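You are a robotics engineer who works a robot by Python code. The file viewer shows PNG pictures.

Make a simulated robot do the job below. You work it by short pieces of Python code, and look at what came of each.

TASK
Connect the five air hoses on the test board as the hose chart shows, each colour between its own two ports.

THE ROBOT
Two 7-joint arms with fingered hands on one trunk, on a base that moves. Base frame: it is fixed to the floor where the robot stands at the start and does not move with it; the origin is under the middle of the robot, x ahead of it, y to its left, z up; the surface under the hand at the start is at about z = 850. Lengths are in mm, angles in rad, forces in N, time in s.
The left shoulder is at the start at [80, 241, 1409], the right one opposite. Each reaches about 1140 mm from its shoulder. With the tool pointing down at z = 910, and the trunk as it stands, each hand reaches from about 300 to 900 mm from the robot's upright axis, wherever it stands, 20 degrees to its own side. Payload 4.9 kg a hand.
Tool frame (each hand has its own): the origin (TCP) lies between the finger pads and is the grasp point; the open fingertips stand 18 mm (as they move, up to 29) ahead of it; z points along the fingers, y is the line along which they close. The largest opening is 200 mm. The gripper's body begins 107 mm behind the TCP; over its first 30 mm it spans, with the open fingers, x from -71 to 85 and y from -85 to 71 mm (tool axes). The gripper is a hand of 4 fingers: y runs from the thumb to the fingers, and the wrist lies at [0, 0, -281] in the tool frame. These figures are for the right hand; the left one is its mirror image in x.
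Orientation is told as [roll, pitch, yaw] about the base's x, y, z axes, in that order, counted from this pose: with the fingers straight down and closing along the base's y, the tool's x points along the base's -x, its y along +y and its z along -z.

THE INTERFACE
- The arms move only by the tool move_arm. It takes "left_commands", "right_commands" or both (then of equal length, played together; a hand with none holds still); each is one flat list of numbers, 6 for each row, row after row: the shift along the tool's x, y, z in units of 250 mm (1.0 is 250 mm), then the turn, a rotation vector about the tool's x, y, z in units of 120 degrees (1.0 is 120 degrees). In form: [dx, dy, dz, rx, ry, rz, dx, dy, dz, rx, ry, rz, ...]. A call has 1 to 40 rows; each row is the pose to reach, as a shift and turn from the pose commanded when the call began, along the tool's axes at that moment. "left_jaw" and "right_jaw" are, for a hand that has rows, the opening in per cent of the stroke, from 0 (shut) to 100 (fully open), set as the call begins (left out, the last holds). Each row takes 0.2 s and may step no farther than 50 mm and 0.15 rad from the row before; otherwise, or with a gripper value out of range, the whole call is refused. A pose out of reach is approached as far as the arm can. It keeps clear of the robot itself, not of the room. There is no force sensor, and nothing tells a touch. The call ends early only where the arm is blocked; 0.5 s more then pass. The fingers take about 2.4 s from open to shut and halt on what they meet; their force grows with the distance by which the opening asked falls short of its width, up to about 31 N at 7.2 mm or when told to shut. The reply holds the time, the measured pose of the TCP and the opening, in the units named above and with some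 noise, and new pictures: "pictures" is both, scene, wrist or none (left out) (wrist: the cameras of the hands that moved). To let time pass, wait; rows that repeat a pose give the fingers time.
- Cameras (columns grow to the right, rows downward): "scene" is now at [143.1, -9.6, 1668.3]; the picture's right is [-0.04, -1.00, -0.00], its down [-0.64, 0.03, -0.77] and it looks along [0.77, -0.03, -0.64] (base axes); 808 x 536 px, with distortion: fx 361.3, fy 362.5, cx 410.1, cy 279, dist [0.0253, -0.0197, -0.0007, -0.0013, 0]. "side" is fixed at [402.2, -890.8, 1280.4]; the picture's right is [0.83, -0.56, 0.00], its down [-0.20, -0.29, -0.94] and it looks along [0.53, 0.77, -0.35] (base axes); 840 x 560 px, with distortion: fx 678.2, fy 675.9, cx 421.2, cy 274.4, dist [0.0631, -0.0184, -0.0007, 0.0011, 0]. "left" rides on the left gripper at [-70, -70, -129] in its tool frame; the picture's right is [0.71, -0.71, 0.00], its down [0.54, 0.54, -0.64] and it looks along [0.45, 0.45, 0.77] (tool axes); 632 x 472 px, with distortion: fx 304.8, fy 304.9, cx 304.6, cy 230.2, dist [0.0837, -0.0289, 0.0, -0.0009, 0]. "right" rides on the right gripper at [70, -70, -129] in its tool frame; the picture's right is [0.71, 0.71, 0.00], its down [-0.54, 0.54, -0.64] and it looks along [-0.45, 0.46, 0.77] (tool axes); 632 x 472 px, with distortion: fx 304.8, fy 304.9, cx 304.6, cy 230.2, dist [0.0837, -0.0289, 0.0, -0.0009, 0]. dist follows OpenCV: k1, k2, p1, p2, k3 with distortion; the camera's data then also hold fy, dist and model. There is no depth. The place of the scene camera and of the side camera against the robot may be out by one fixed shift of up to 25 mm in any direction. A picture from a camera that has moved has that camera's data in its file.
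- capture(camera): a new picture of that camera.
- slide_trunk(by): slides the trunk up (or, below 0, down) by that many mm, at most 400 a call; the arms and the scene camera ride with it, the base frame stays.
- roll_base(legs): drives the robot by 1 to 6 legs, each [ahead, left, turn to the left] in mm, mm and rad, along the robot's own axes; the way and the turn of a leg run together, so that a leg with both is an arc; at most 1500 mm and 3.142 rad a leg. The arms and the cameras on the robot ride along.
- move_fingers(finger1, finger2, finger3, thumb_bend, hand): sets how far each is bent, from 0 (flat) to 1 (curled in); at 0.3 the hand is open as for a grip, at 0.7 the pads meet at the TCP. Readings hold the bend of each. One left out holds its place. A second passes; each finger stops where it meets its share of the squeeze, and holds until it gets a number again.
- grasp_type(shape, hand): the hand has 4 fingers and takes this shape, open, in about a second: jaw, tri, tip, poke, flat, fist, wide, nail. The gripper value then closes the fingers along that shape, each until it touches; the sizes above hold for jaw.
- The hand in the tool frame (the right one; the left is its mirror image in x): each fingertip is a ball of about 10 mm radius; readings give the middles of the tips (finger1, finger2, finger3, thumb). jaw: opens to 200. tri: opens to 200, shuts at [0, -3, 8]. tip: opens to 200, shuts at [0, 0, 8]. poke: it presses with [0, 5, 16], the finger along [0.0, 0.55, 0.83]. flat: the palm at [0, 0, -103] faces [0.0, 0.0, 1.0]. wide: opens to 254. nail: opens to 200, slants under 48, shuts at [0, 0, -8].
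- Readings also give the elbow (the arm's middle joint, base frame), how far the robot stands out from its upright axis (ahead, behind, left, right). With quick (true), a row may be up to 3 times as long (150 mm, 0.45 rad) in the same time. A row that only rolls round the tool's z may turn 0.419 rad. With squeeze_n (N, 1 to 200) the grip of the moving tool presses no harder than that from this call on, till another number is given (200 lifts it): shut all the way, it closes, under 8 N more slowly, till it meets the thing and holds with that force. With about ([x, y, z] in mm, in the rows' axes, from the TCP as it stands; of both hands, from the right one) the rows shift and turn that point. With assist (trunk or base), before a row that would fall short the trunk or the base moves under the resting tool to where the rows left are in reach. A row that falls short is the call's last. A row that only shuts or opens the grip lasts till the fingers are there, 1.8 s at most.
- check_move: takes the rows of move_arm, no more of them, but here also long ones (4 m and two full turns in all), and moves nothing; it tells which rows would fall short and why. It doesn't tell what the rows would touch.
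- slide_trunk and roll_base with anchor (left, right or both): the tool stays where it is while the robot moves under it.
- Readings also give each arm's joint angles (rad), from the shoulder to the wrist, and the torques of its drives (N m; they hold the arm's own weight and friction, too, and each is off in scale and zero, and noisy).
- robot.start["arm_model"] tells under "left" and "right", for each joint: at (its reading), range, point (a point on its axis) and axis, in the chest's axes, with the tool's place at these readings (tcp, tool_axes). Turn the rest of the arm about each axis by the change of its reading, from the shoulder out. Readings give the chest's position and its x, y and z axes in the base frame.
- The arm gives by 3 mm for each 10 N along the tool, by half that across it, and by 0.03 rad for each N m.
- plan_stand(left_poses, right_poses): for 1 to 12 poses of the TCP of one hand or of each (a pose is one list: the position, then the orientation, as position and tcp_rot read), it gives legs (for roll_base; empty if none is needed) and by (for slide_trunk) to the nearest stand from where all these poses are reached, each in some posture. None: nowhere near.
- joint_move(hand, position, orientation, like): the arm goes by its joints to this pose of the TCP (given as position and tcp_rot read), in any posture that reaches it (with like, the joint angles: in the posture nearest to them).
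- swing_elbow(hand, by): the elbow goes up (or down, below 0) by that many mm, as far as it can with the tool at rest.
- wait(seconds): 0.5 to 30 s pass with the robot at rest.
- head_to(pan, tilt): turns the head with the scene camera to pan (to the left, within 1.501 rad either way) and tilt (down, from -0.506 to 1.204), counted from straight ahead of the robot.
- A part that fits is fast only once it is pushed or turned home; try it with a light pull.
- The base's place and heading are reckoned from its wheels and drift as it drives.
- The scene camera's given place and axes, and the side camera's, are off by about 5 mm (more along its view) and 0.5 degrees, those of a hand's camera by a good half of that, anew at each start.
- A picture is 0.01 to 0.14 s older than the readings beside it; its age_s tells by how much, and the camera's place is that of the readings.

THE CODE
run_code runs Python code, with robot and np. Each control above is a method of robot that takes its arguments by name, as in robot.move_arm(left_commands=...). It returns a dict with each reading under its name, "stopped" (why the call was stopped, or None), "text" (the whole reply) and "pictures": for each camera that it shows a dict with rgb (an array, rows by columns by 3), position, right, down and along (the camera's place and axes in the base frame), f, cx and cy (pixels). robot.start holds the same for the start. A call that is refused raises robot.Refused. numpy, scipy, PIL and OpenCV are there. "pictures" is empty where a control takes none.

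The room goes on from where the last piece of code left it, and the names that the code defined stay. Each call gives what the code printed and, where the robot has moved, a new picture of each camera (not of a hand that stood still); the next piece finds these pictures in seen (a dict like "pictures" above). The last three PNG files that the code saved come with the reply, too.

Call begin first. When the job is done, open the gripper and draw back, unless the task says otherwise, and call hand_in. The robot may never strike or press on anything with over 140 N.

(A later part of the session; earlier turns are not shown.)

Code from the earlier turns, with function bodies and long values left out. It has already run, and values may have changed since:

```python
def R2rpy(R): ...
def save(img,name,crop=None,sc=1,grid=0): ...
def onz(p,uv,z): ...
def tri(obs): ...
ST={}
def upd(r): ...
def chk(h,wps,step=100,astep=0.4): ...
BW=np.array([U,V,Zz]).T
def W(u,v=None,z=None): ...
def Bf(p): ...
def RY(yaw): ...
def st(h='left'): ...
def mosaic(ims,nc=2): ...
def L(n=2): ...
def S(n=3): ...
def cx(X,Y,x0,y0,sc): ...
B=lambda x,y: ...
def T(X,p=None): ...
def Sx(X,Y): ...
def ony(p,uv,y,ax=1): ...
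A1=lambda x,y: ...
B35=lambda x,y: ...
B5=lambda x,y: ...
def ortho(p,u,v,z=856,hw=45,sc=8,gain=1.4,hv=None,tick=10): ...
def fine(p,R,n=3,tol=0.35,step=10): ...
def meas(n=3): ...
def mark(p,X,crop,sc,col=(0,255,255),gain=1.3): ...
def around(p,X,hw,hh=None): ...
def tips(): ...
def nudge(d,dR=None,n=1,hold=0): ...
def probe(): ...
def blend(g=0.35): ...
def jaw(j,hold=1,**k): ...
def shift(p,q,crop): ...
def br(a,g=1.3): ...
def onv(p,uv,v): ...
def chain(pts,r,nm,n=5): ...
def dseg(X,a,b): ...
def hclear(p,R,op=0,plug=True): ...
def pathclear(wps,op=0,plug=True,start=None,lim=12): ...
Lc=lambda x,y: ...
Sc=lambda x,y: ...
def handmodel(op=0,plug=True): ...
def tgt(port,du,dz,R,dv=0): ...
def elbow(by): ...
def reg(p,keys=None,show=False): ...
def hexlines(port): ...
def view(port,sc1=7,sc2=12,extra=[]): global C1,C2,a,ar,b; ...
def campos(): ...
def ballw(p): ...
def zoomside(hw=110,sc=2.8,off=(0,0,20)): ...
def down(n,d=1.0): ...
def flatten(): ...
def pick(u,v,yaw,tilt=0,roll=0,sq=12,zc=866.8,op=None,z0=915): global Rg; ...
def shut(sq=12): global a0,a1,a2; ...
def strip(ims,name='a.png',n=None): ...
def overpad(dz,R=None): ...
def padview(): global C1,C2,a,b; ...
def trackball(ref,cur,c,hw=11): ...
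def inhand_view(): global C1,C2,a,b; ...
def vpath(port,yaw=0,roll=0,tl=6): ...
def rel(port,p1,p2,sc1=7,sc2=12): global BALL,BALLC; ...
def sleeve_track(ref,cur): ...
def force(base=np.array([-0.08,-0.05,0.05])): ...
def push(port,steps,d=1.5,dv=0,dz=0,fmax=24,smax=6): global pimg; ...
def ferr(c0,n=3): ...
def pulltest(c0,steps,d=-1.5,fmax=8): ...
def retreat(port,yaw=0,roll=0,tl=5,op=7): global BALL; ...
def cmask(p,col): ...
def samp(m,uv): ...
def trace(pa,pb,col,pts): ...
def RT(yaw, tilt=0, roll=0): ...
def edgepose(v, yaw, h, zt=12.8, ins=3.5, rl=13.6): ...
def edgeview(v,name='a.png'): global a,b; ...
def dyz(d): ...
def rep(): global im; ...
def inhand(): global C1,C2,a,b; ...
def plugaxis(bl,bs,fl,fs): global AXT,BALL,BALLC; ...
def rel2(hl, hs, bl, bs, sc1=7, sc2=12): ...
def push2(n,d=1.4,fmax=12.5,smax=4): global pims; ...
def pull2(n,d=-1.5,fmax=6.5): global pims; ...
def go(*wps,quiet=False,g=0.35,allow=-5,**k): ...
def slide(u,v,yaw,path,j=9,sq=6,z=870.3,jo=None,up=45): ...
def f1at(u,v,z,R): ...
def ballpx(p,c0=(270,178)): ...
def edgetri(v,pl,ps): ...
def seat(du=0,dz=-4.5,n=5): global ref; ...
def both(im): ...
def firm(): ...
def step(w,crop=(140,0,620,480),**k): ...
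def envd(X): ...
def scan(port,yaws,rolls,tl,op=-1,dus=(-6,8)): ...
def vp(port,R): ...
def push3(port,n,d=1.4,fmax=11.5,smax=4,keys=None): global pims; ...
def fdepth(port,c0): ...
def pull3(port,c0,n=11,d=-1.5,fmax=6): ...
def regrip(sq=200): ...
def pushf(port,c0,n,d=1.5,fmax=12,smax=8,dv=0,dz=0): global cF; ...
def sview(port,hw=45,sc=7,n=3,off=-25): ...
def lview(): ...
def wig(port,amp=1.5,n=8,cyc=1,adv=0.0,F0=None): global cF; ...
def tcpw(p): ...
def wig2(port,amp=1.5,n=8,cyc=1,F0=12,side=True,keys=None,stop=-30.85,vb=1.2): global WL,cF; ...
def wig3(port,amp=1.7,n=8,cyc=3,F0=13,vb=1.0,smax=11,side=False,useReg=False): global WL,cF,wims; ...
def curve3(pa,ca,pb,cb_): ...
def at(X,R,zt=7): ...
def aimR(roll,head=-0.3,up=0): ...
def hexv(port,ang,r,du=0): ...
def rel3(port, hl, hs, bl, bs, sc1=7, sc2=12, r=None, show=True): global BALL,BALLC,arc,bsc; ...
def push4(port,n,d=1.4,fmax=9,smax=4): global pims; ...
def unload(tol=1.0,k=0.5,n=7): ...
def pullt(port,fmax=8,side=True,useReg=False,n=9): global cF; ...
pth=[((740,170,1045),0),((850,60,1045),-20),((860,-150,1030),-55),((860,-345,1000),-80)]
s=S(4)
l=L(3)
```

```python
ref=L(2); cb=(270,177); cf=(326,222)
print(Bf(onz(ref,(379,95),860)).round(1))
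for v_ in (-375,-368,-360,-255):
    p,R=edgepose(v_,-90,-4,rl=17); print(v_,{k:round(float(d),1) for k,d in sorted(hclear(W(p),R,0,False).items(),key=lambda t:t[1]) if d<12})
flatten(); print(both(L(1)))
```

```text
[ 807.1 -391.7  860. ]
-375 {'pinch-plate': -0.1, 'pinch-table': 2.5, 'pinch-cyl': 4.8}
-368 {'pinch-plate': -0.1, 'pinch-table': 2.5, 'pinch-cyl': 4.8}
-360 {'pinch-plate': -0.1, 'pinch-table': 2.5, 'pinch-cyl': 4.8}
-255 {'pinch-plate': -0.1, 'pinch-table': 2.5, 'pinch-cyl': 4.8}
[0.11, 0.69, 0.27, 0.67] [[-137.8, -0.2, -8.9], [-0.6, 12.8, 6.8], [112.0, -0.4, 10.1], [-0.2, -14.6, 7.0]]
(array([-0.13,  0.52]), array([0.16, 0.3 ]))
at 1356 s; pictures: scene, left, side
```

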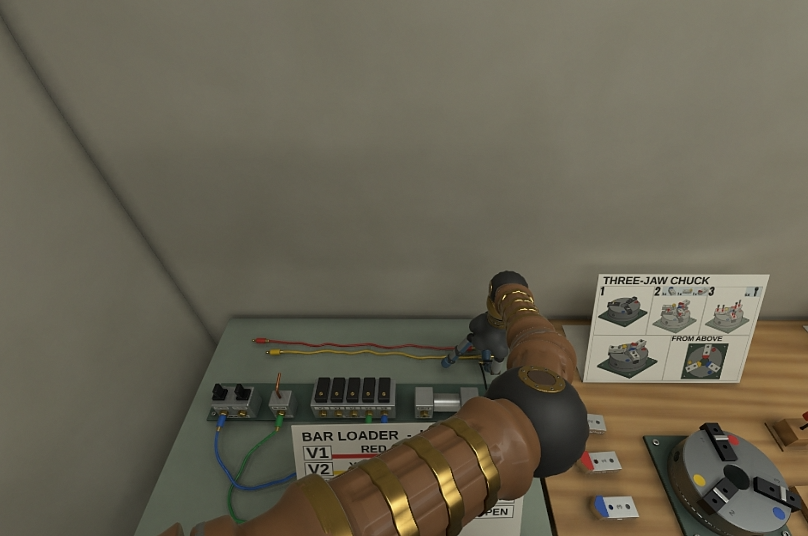

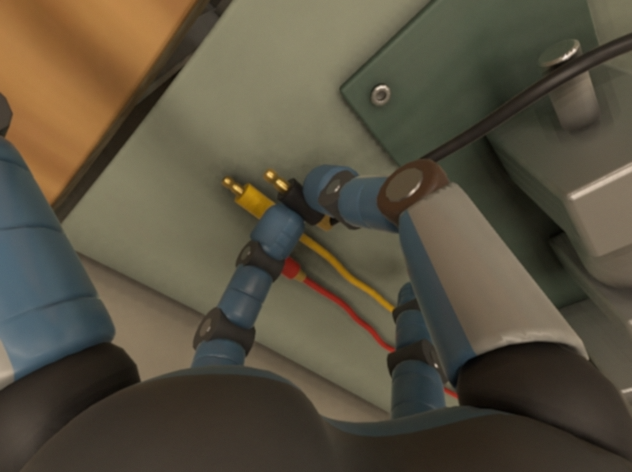

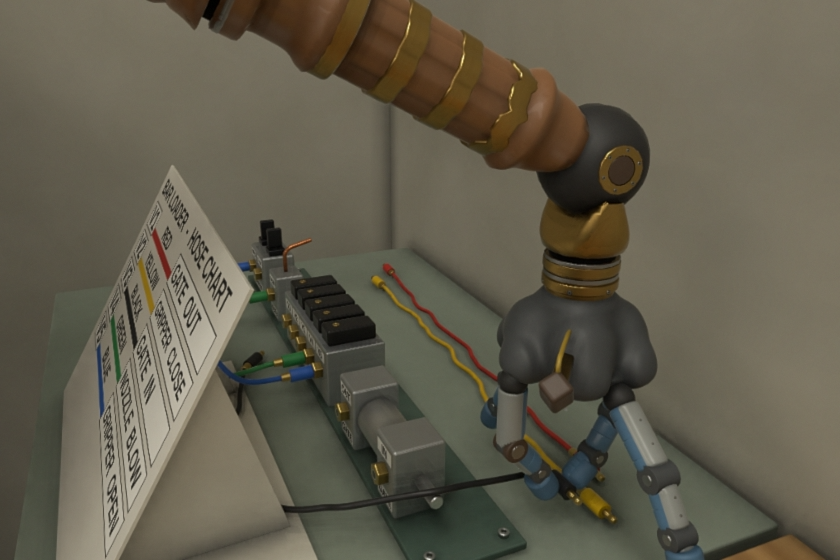

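```python
for i in range(3):
    upd(robot.move_fingers(hand='left',finger3=0.0)); print(ST['left_bend'],ST['left_fingertips'])
    upd(robot.wait(seconds=1.0)); print(ST['left_bend'],ST['left_fingertips'],both(L(1)))
    if ST['left_fingertips'][2][0]>137: break
```

```text
[0.11, 0.69, 0.27, 0.67] [[-137.8, -0.2, -8.9], [-0.6, 12.8, 6.8], [112.1, 0.3, 10.3], [-0.2, -14.6, 7.0]]
[0.11, 0.69, 0.26, 0.67] [[-137.8, -0.2, -8.9], [-0.6, 12.8, 6.8], [114.7, 0.8, 7.4], [-0.2, -14.6, 7.0]] (array([-0.19,  0.43]), array([0.18, 0.27]))
[0.11, 0.69, 0.22, 0.67] [[-137.8, -0.2, -8.9], [-0.6, 12.8, 6.8], [121.4, 0.3, 3.8], [-0.2, -14.6, 7.0]]
[0.11, 0.69, 0.21, 0.67] [[-137.8, -0.2, -8.9], [-0.6, 12.8, 6.8], [122.8, -0.8, 2.8], [-0.2, -14.6, 7.0]] (array([-0.07,  0.63]), array([0.14, 0.27]))
[0.11, 0.69, 0.17, 0.67] [[-137.8, -0.2, -8.9], [-0.6, 12.8, 6.8], [128.5, 0.0, -1.2], [-0.2, -14.6, 7.0]]
[0.11, 0.69, 0.17, 0.67] [[-137.8, -0.2, -8.9], [-0.6, 12.8, 6.8], [130.2, -0.4, -1.3], [-0.2, -14.6, 7.0]] (array([-0.17,  0.47]), array([0.15, 0.26]))
at 1362 s; pictures: scene, side
```

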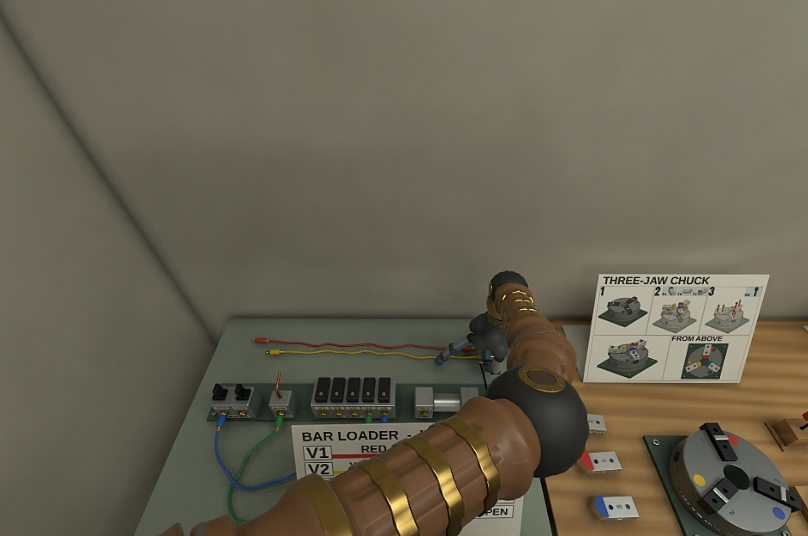

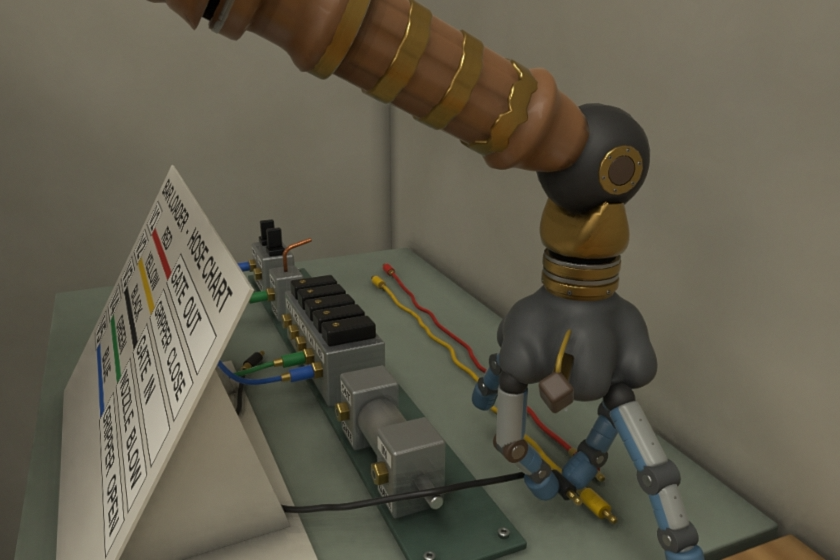

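```python
def flatten(n=8):
    for i in range(n):
        t=ST['left_fingertips']; ks=[k for k,x in (('finger1',-t[0][0]),('finger3',t[2][0])) if x<138.5 or i==0]
        if not ks: break
        for k in ks:
            upd(robot.move_fingers(hand='left',**{k:0.0})); upd(robot.wait(seconds=0.7))
    print(ST['left_bend'],ST['left_fingertips'])
flatten(); print(both(L(1)))
pth=[((850,-372,898),-90),((838,-368,892),RT(-90,0,17)),edgepose(-368,-90,16,rl=17),edgepose(-368,-90,4,rl=17)]
print(pathclear(pth,op=0,plug=False,lim=10))
if ST['left_fingertips'][2][0]>137:
    for w in pth:
        go(w,step=6,astep=0.06,quiet=True); print(both(L(1)),force())
    st(); edgeview(-368)
```

```text
[0.11, 0.69, 0.02, 0.67] [[-137.8, -0.2, -8.9], [-0.6, 12.8, 6.8], [140.2, 0.0, -8.8], [-0.2, -14.6, 7.0]]
(array([-0.07,  0.64]), array([0.12, 0.25]))
[ 850 -372  898] {}
[ 838 -368  892] {}
[ 820.5 -368.   893.2] {}
[ 820.5 -368.   881.2] {'pinch-plate': 5.3, 'pinch-cyl': 7.4}
5.297454793769935
(array([-0.06,  0.66]), array([-0.46,  0.03])) [-0.5  0.8 -0. ]
(array([-0.04,  1.07]), array([-0.74, -0.01])) [-1.7  0.3  0.5]
(array([-0.25,  0.49]), array([-0.51,  0.01])) [-2.1  0.5  0.6]
(array([-0.53, -0.04]), array([-0.45,  0.  ])) [-1.2  0.2  0.4]
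uvz [ 819.7 -368.3  882.2] rpy [-16.8   0.1 -90.2] q [-0.99  1.25  2.    0.76 -1.6  -1.34  0.15] elb [ 553. -262. 1357.] {'fore': 120, 'upper': 179, 'wrist': 219, 'palm': 192, 'cam': 176} t 1381.2
at 1381 s; pictures: scene, left, side, a.png
```

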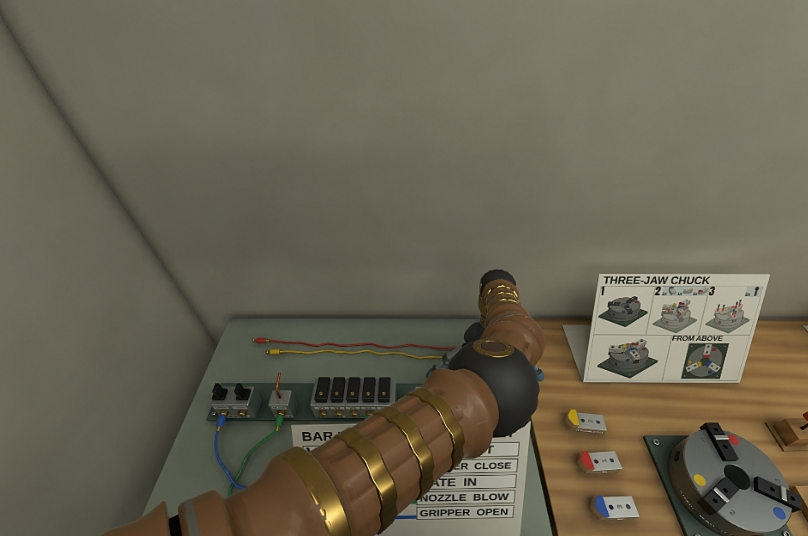

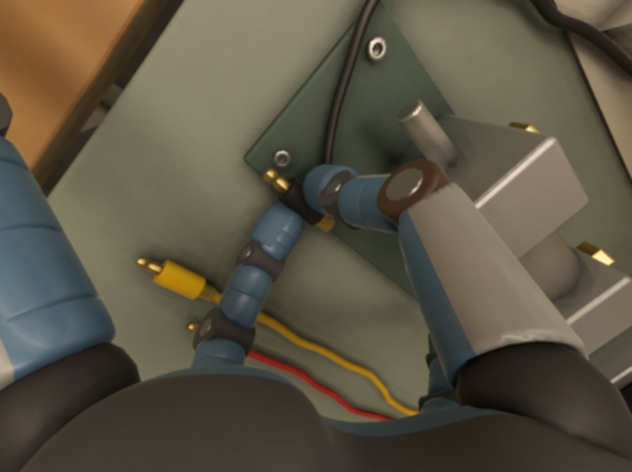

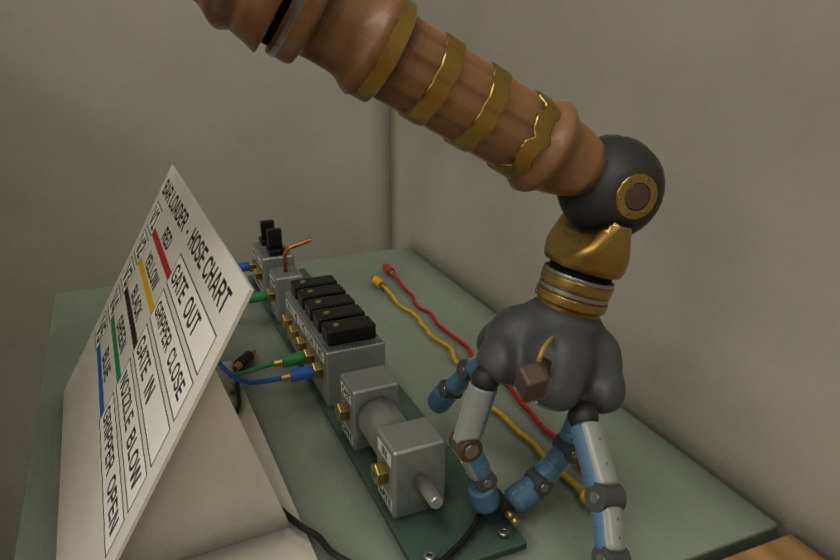

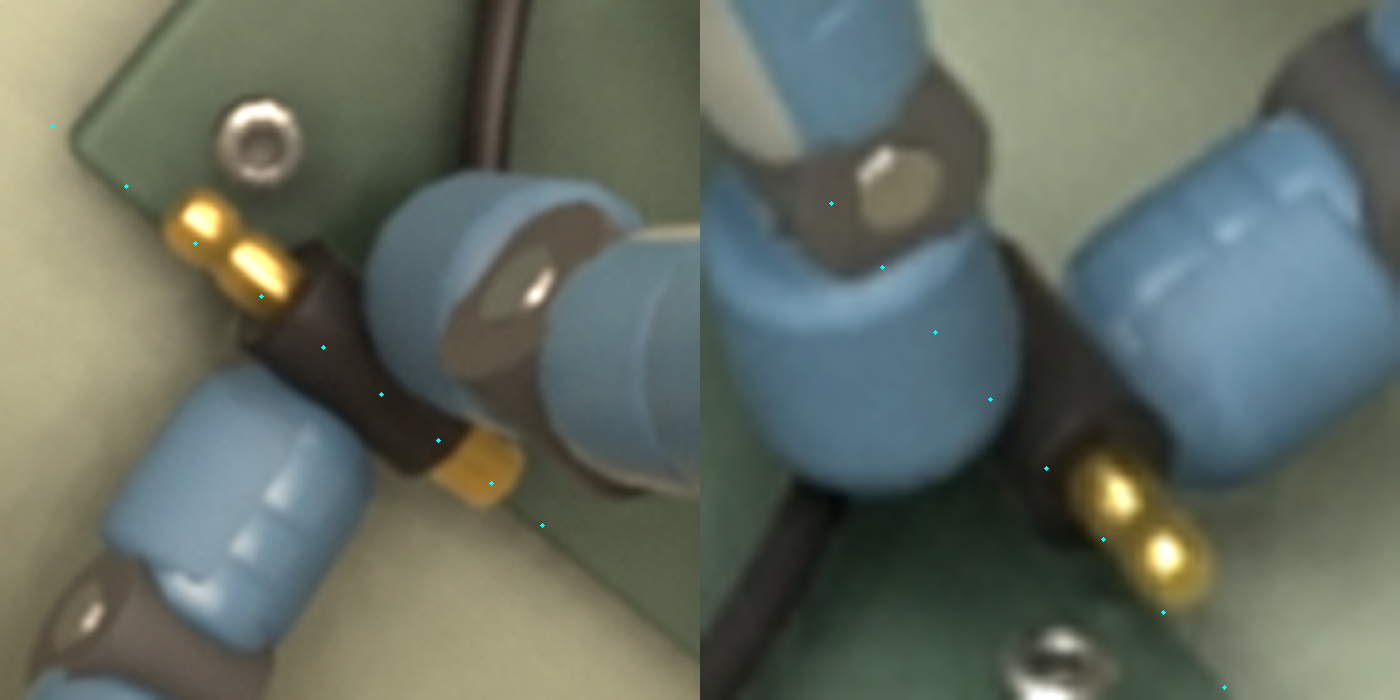

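```python
a=L(3);b=S(5)
save(np.hstack([mark(a,[],(450,110,610,270),5,gain=1.2),mark(b,[],(360,400,460,500),8,gain=1.5)]),'a.png')
```

```text
at 1381 s; pictures: a.png
```

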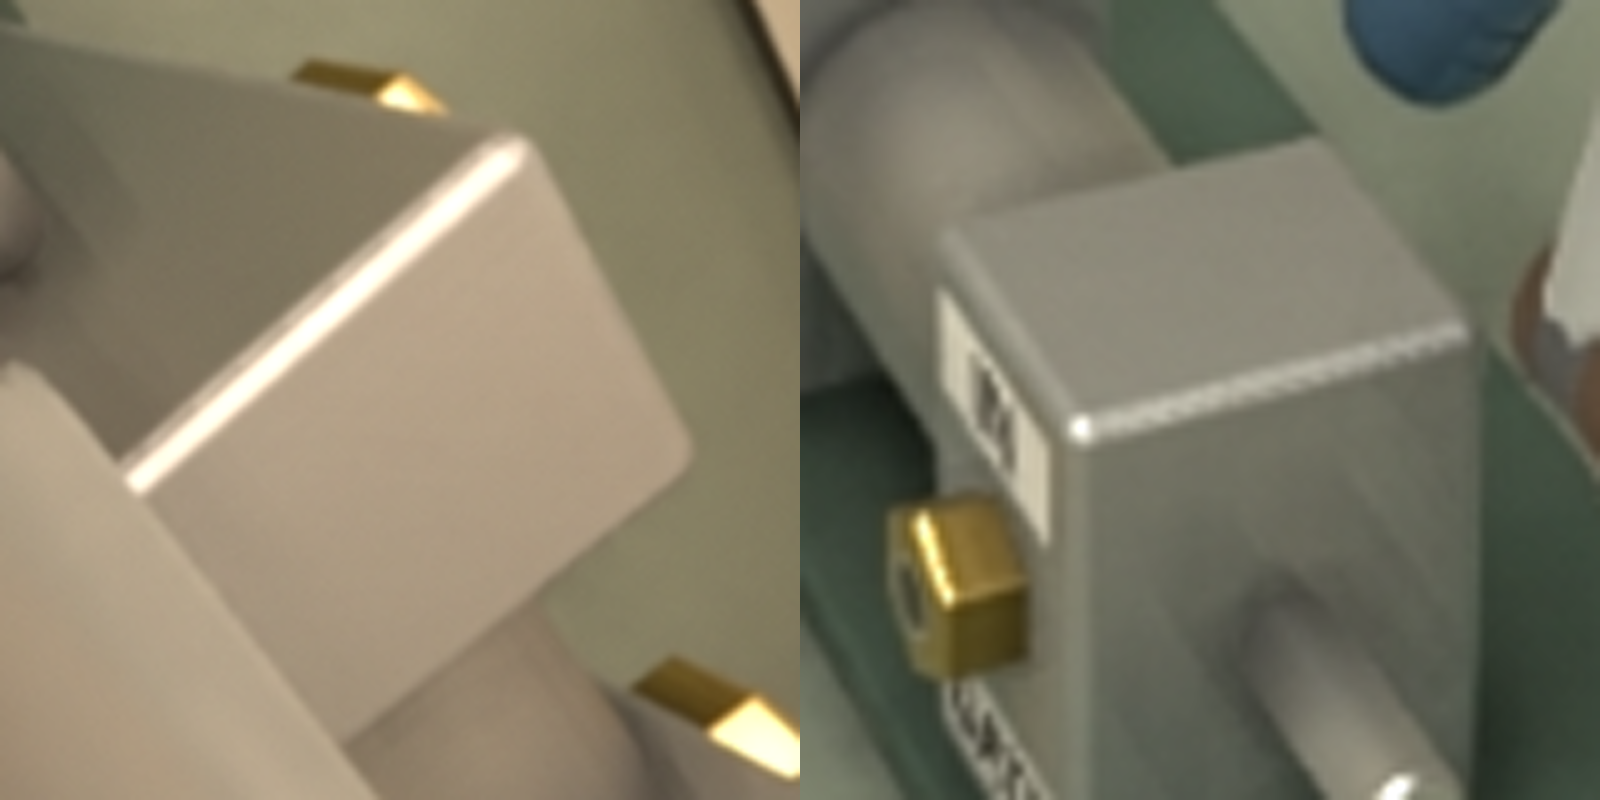

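```python
for pl_,ps_ in (((515,143),(1080,428)),((690,455),(945,235))):
    X,e=tri([(a,cx(*pl_,450,110,5)),(b,cx(ps_[0]-800,ps_[1],360,400,8))]); print(Bf(X).round(1),e)
for ps_ in ((1465,326),(1318,140)): print(Bf(onz(b,cx(ps_[0]-800,ps_[1],360,400,8),Bf(X)[2])).round(1))
def cappose(h,ve=-336.5,zt=12.8,ins=4,rl=-17,u=752,top=926,tl=0):
    R=RT(0,tl,rl); return (np.array([u,ve+ins,top+7+h])-Bf(R[:,2]*zt),R)
p,R=cappose(-4); print(p,np.degrees(R2rpy(BW.T@R)),Bf(R@[0,15,7]),Bf(R@[0,-15,7]))
print({k:round(float(d),1) for k,d in sorted(hclear(W(p),R,0,False).items(),key=lambda t:t[1]) if d<25})
```

```text
[ 729.1 -336.6  927.2] [0.4, 0.4]
[ 728.8 -296.6  927.2] [0.5, 0.5]
[ 774.8 -337.6  927.2]
[ 775.2 -297.3  927.2]
[ 752.    -336.242  941.241] [17.  0.  0.] [-0.    16.391 -2.309] [ -0.    -12.298 -11.08 ]
{'pinch-cylIN': 1.5, 'pinch-cyl': 5.5}
at 1381 s; pictures: none, as the robot has not moved
```

```python
def cappose(h,ve=-337.5,zt=12.8,ins=4,rl=-17,u=751,top=927.7,tl=0):
    R=RT(0,tl,rl); return (np.array([u,ve+ins,top+7+h])-Bf(R[:,2]*zt),R)
sims=[]
pth=[((835,-372,915),RT(-90,0,10)),((840,-375,975),-70),((810,-360,985),-30),((765,-342,980),RT(0,0,-12)),cappose(16),cappose(4)]
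print(pathclear(pth,op=0,plug=False,lim=12))
for w in pth: step(w,crop=(230,260,630,560),step=8,astep=0.07)
save(mosaic(sims,3),'b.png',sc=1.3); st()
a=L(2);b=S(3); X=[W(u_,-337.5,927.7) for u_ in range(728,777,8)]
save(np.hstack([mark(a,X,(230,130,370,270),5,gain=1.3),mark(b,X,around(b,W(752,-337,935),35),10,gain=1.6)]),'a.png')
```

```text
[ 835 -372  915] {'pinch-cyl': 10.0, 'pinch-plate': 10.2}
[ 840 -375  975] {}
[ 810 -360  985] {}
[ 765 -342  980] {}
[ 751.  -337.2  962.9] {}
[ 751.  -337.2  950.9] {'pinch-cylIN': 8.3}
8.289540211633206
(array([0.01, 1.13]), array([-0.66,  0.05])) [-1.6  1.2  0.3] {'fore': 140, 'upper': 219, 'wrist': 206, 'palm': 178, 'cam': 163} [ 520. -295. 1388.]
(array([-0.06,  1.47]), array([-1.14,  0.09])) [-0.4  0.4 -0. ] {'fore': 165, 'upper': 280, 'wrist': 179, 'palm': 149, 'cam': 169} [ 458. -337. 1428.]
(array([0.14, 1.58]), array([-0.92,  0.32])) [-0.1  0.6 -0. ] {'fore': 164, 'upper': 306, 'wrist': 152, 'palm': 119, 'cam': 202} [ 431. -352. 1440.]
(array([-0.71, -0.15]), array([-0.51,  0.23])) [-0.   1.2  0.3] {'fore': 124, 'upper': 293, 'wrist': 107, 'palm': 75, 'cam': 198} [ 368. -353. 1374.]
(array([-0.29,  0.59]), array([0.32, 0.79])) [0.2 1.4 0.4] {'fore': 101, 'upper': 288, 'wrist': 90, 'palm': 63, 'cam': 189} [ 359. -350. 1358.]
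(array([-0.45,  0.22]), array([0.2, 0.6])) [0.1 2.4 0.7] {'fore': 92, 'upper': 282, 'wrist': 90, 'palm': 68, 'cam': 194} [ 362. -346. 1355.]
uvz [ 750.9 -337.7  951.2] rpy [16.7  0.1  0. ] q [-1.49  1.23  1.81  1.33 -1.58 -1.3   1.72] elb [ 362. -346. 1355.] {'fore': 92, 'upper': 282, 'wrist': 90, 'palm': 68, 'cam': 194} t 1392.0
at 1392 s; pictures: scene, left, side, b.png, a.png
```

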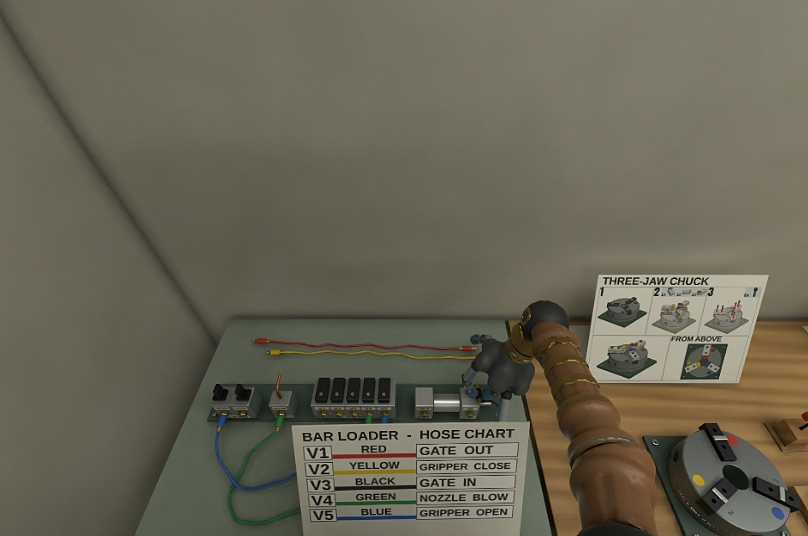

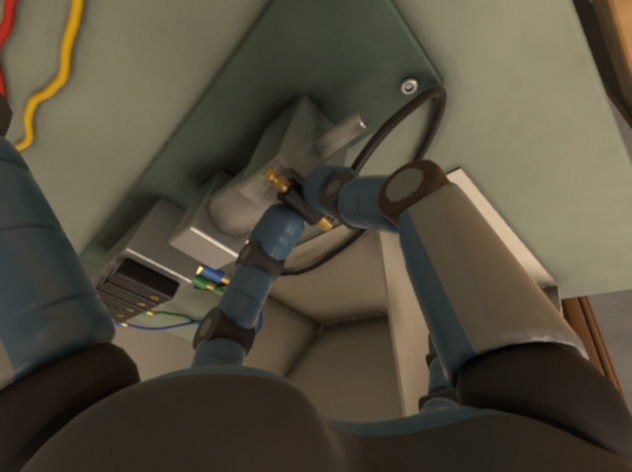

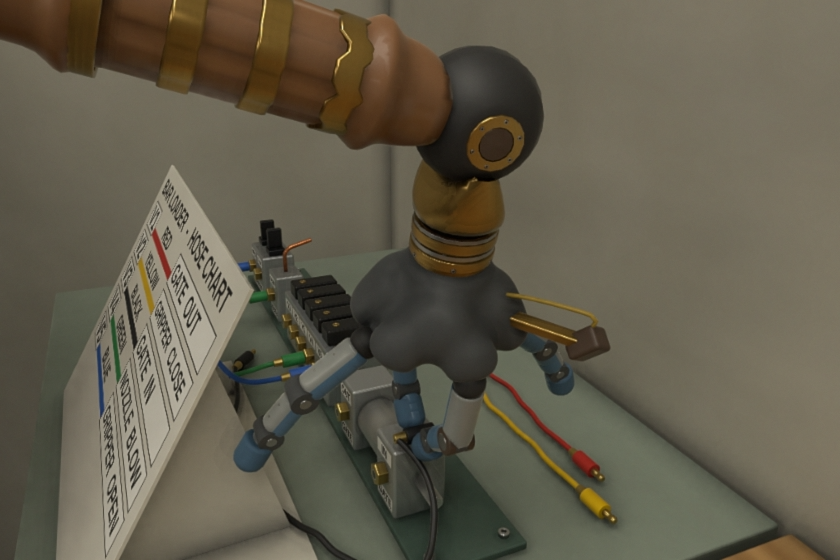

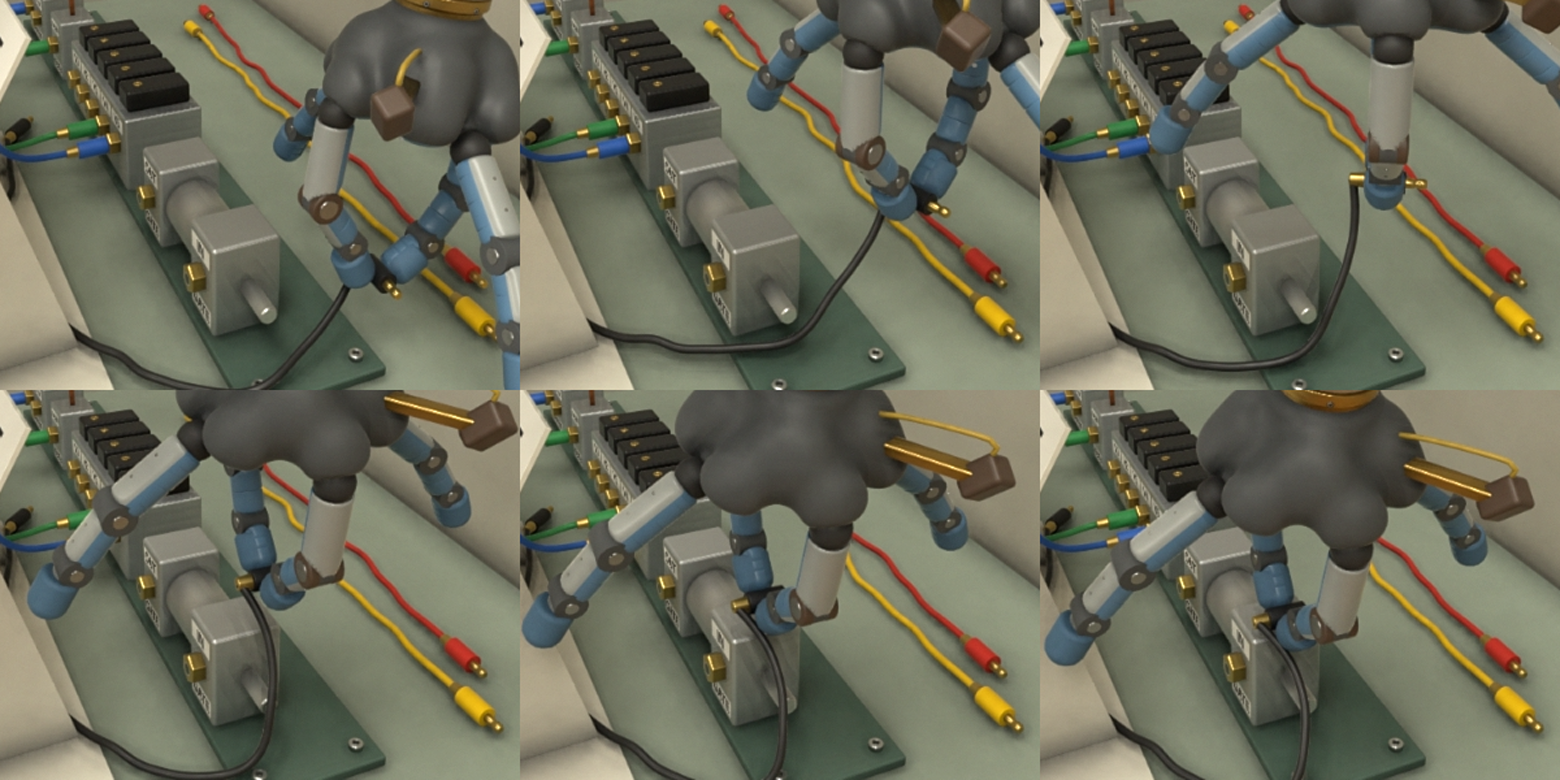

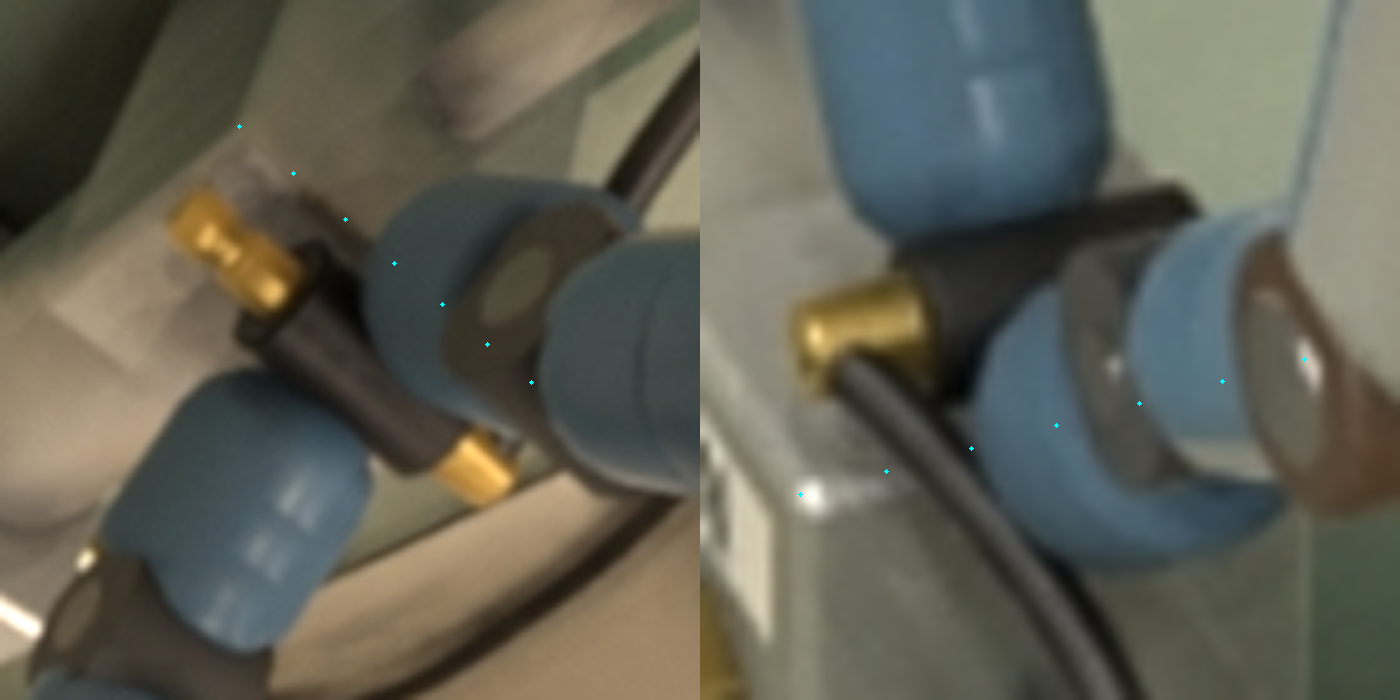

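```python
C=around(b,W(752,-337,935),35); X,e=tri([(a,cx(478,468,230,130,5)),(b,cx(862-700,330,C[0],C[1],10))]); print(Bf(X).round(1),e,T(X,a).round(1))
ims=seat(0,dz=-3.5,n=7)
```

```text
[ 733.3 -337.9  944.3] [1.2, 1.2] [17.6 -2.1  6.6]
(array([-0.09, -0.11]), 1.0) dy,dz [0.1  0.25] [-0.2  1.5  0.5] [ 750.1 -338.3  947.7] cmd [ 751.  -337.4  947.5] [[-0.6, 12.8, 6.8], [-0.2, -14.6, 7.0]] [-0.5, 31.21, -12.2, 1.86]
(array([ 0.07, -0.71]), 1.0) dy,dz [0.05 0.81] [0.  2.2 0.6] [ 750.  -338.3  947.9] cmd [ 751.  -337.4  947.5] [[0.1, 13.4, 7.7], [0.0, -15.6, 8.2]] [0.4, 31.38, -11.89, 1.29]
(array([-0.26, -0.05]), 1.0) dy,dz [0.26 0.37] [0.  1.4 0.4] [ 750.1 -338.   947.3] cmd [ 751.  -337.   946.2] [[0.1, 13.4, 7.7], [0.0, -15.6, 8.2]] [0.3, 30.95, -10.65, 0.84]
(array([-0.48,  0.72]), 0.99) dy,dz [ 0.34 -0.33] [0.  2.2 0.6] [ 749.7 -336.1  945.7] cmd [ 751.  -336.6  944.8] [[0.1, 13.4, 7.7], [0.0, -15.6, 8.2]] [-0.44, 28.9, -10.85, 2.1]
(array([-0.67,  1.43]), 0.99) dy,dz [ 0.41 -0.99] [0.4 1.4 0.4] [ 749.7 -336.1  945.4] cmd [ 751.  -336.2  943.5] [[0.1, 13.4, 7.7], [0.0, -15.6, 8.2]] [0.06, 27.04, -9.84, 1.25]
(array([-2.07,  3.28]), 1.0) dy,dz [ 1.46 -1.64] [-0.7  0.7  0.2] [ 750.  -336.5  944.2] cmd [ 751.  -335.8  942.2] [[-0.6, 16.1, 7.0], [-0.4, -14.2, 7.5]] [-0.47, 28.56, -8.93, -0.12]
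(array([-2.28,  5.02]), 1.0) dy,dz [ 1.38 -3.57] [0.3 1.1 0.3] [ 750.9 -335.6  944. ] cmd [ 751.  -335.4  940.8] [[-0.6, 16.1, 7.0], [0.1, -15.0, 8.7]] [-0.7, 29.02, -10.59, 0.98]
(array([-2.11,  5.93]), 1.0) dy,dz [ 1.07 -4.92] [ 0.6 -0.2 -0. ] [ 748.6 -335.7  941.6] cmd [ 751.  -335.   939.5] [[-0.6, 16.1, 7.0], [0.1, -15.0, 8.7]] [-0.3, 28.17, -9.51, 0.31]
(array([-2.05,  6.17]), 1.0) dy,dz [ 0.97 -5.29] [ 0.6 -0.6 -0.2] [ 748.8 -335.7  941.5] cmd [ 751.  -334.6  938.2] [[-0.6, 16.1, 7.0], [0.1, -15.0, 8.7]] [-0.01, 27.69, -8.27, -0.17]
at 1400 s; pictures: scene, left, side, b.png
```

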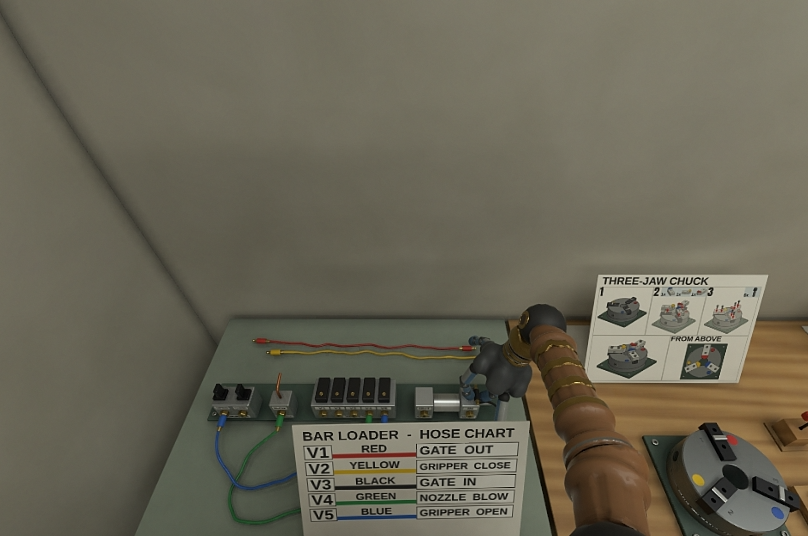

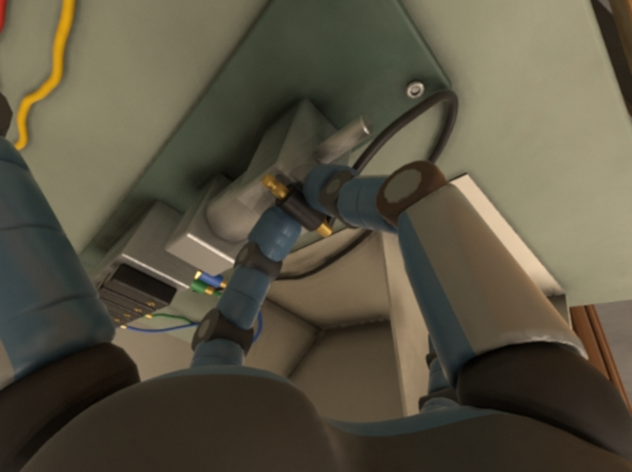

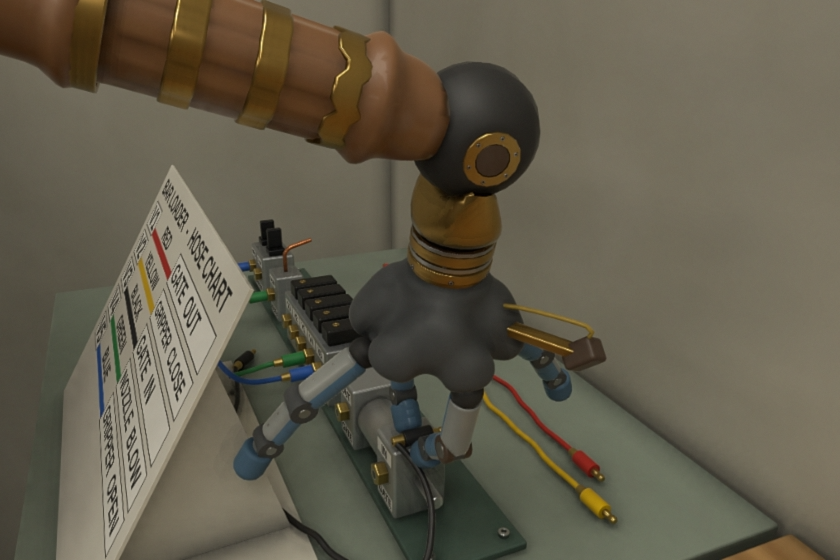

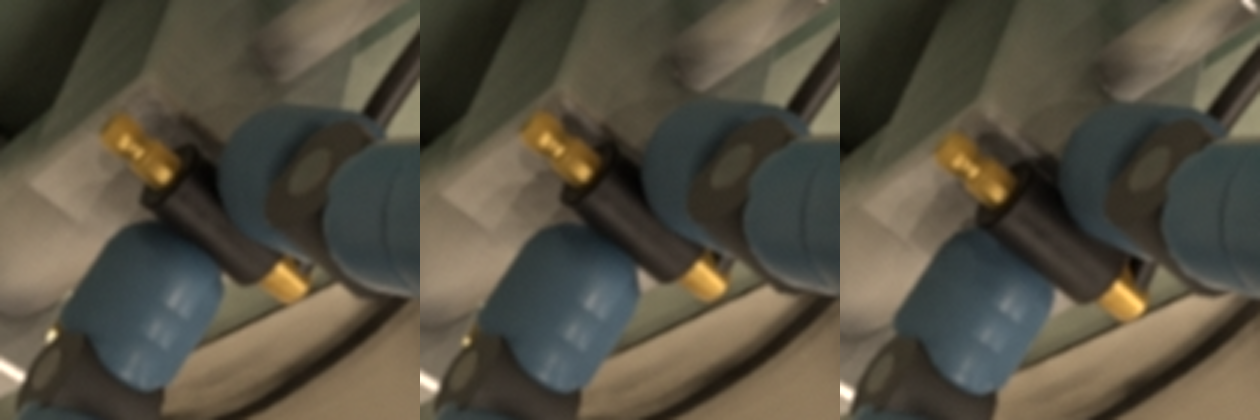

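```python
firm(); sims=[]
pth=[((775,-370,1010),-20),((780,-400,1080),-60),((770,-420,1160),-85),((750,-420,1240),-90),((740,-410,1320),-90)]
print(pathclear(pth,op=0,plug=False,lim=25))
for w in pth: step(w,crop=(140,60,640,560),step=12,astep=0.08)
save(mosaic(sims,3),'b.png',sc=1.1); st()
```

```text
w 11.8 [0.17, 0.69, 0.17, 0.68] [[-129.4, -0.4, -1.0], [-0.1, 15.6, 6.9], [129.2, -0.1, -2.0], [-0.4, -13.2, 7.1]]
(array([ 1.14, -5.5 ]), array([ 0.56, -4.61]))
(array([ 0.63, -5.85]), array([-0.02, -4.59]))
[0.05, 0.69, 0.05, 0.68] [[-139.0, 0.0, -10.0], [0.7, 13.5, 6.0], [140.5, -0.1, -10.0], [-0.4, -13.2, 7.1]]
(array([ 0.84, -5.44]), array([-0.09, -4.52]))
[ 775 -370 1010] {}
[ 780 -400 1080] {}
[ 770 -420 1160] {}
[ 750 -420 1240] {}
[ 740 -410 1320] {}
26.527857742622004
(array([ 0.8, -5. ]), array([-0.65, -4.  ])) [-0.1  0.3 -0. ] {'fore': 156, 'upper': 304, 'wrist': 124, 'palm': 85, 'cam': 187} [ 369. -357. 1397.]
(array([ 1.36, -4.38]), array([-0.88, -3.62])) [-0.1 -0.4 -0. ] {'fore': 207, 'upper': 311, 'wrist': 163, 'palm': 113, 'cam': 171} [ 361. -361. 1398.]
(array([16.57, 16.22]), array([-1.08, -4.8 ])) [-0.   0.4 -0. ] {'fore': 256, 'upper': 318, 'wrist': 216, 'palm': 157, 'cam': 194} [ 354. -363. 1403.]
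(array([ 1.34, -4.17]), array([-0.88, -5.12])) [-0.4  0.1 -0. ] {'fore': 297, 'upper': 320, 'wrist': 275, 'palm': 212, 'cam': 252} [ 350. -363. 1403.]
!! short 29.1 0.002 0.11, -0.25]
right_elbow: [53.8, -872.0, 1589.6]
left joints allow a turn about the tool's z of: [2.967, 0.0]
trunk travel left (down, up): [-531.0, 309.0]
robot x, y, heading: [174.6, -206.5, -0.17]
stands out: [604.0, 300.0, 320.0, 765.0]
chest position: [176.1, -214.8, 1511.5]
chest axes: [[0.986, -0.167, -0.0021], [0.167, 0.9859, 0.0042], [0.0013, -0.0045, 1.0]]
head pan, tilt: [-0.002, 0.799]
Traceback (most recent call last):
  File "code219", line 4, in <module>
    for w in pth: step(w,crop=(140,60,640,560),step=12,astep=0.08)
                  ~~~~^^^^^^^^^^^^^^^^^^^^^^^^^^^^^^^^^^^^^^^^^^^^
  File "code133", line 4, in step
    go(w,quiet=True,**{**dict(step=18,astep=0.08),**k}); s=S(1); l=L(1); sims.append(br(s['rgb'][crop[1]:crop[3],crop[0]:crop[2]],1.4)); print(both(l),force(),clear(),Bf(ST['left_elbow']).round())
    ~~^^^^^^^^^^^^^^^^^^^^^^^^^^^^^^^^^^^^^^^^^^^^^^^^^
  File "code122", line 12, in go
    must(mv('left',w,**k)); blend(g)
    ~~~~^^^^^^^^^^^^^^^^^^
  File "code14", line 4, in must
    if not ok: raise Halt('move fell short')
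               ^^^^^^^^^^^^^^^^^^^^^^^^^^^^^
Halt: move fell short
at 1419 s; pictures: scene, left, side
```

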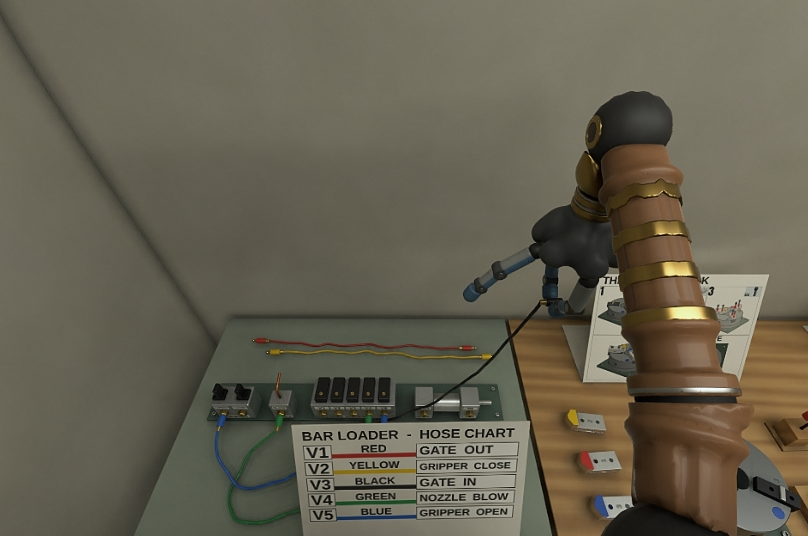

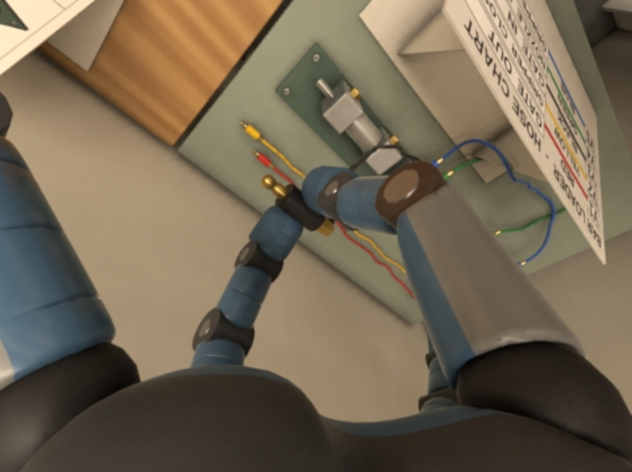

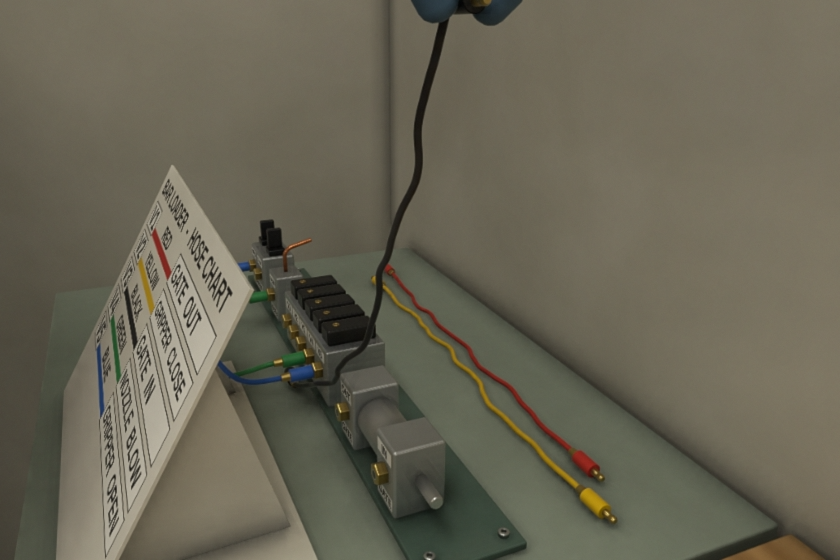

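```python
st(); print(ST['text'][:300])
s=S(4); save(mark(s,[],(230,300,430,430),6,gain=1.7),'a.png')
chk('left',[(W(745,-520,1290),RY(-90))])
```

```text
uvz [ 743.1 -415.2 1291.5] rpy [ -0.1   0.1 -90. ] q [-1.48  1.29  1.11  1.6  -1.26 -2.02  0.02] elb [ 364. -360. 1407.] {'fore': 313, 'upper': 316, 'wrist': 318, 'palm': 254, 'cam': 296} t 1418.7
clock: 1418.7
left_position: [660.6, -536.8, 1291.5]
left_tcp_rot: [-0.002, 0.001, -1.743]
left_gripper_width: 126.1
left_shape: fingers
left_bend: [0.05, 0.69, 0.05, 0.68]
left_fingertips: [[-139.0, 0.0, -10.0], [0.7, 13.5, 6.0], [140.5, -0.1, -10.0], [-0.4, -13.2, 7.1]]
left_joint angles: [-1.484,
every row is in reach
left fingertips at the last pose, as now bent (base frame): [[620.0, -776.0, 1300.0], [658.0, -641.0, 1283.0], [669.0, -501.0, 1299.0], [632.0, -636.0, 1282.0]]
at 1419 s; pictures: scene, side, a.png
```

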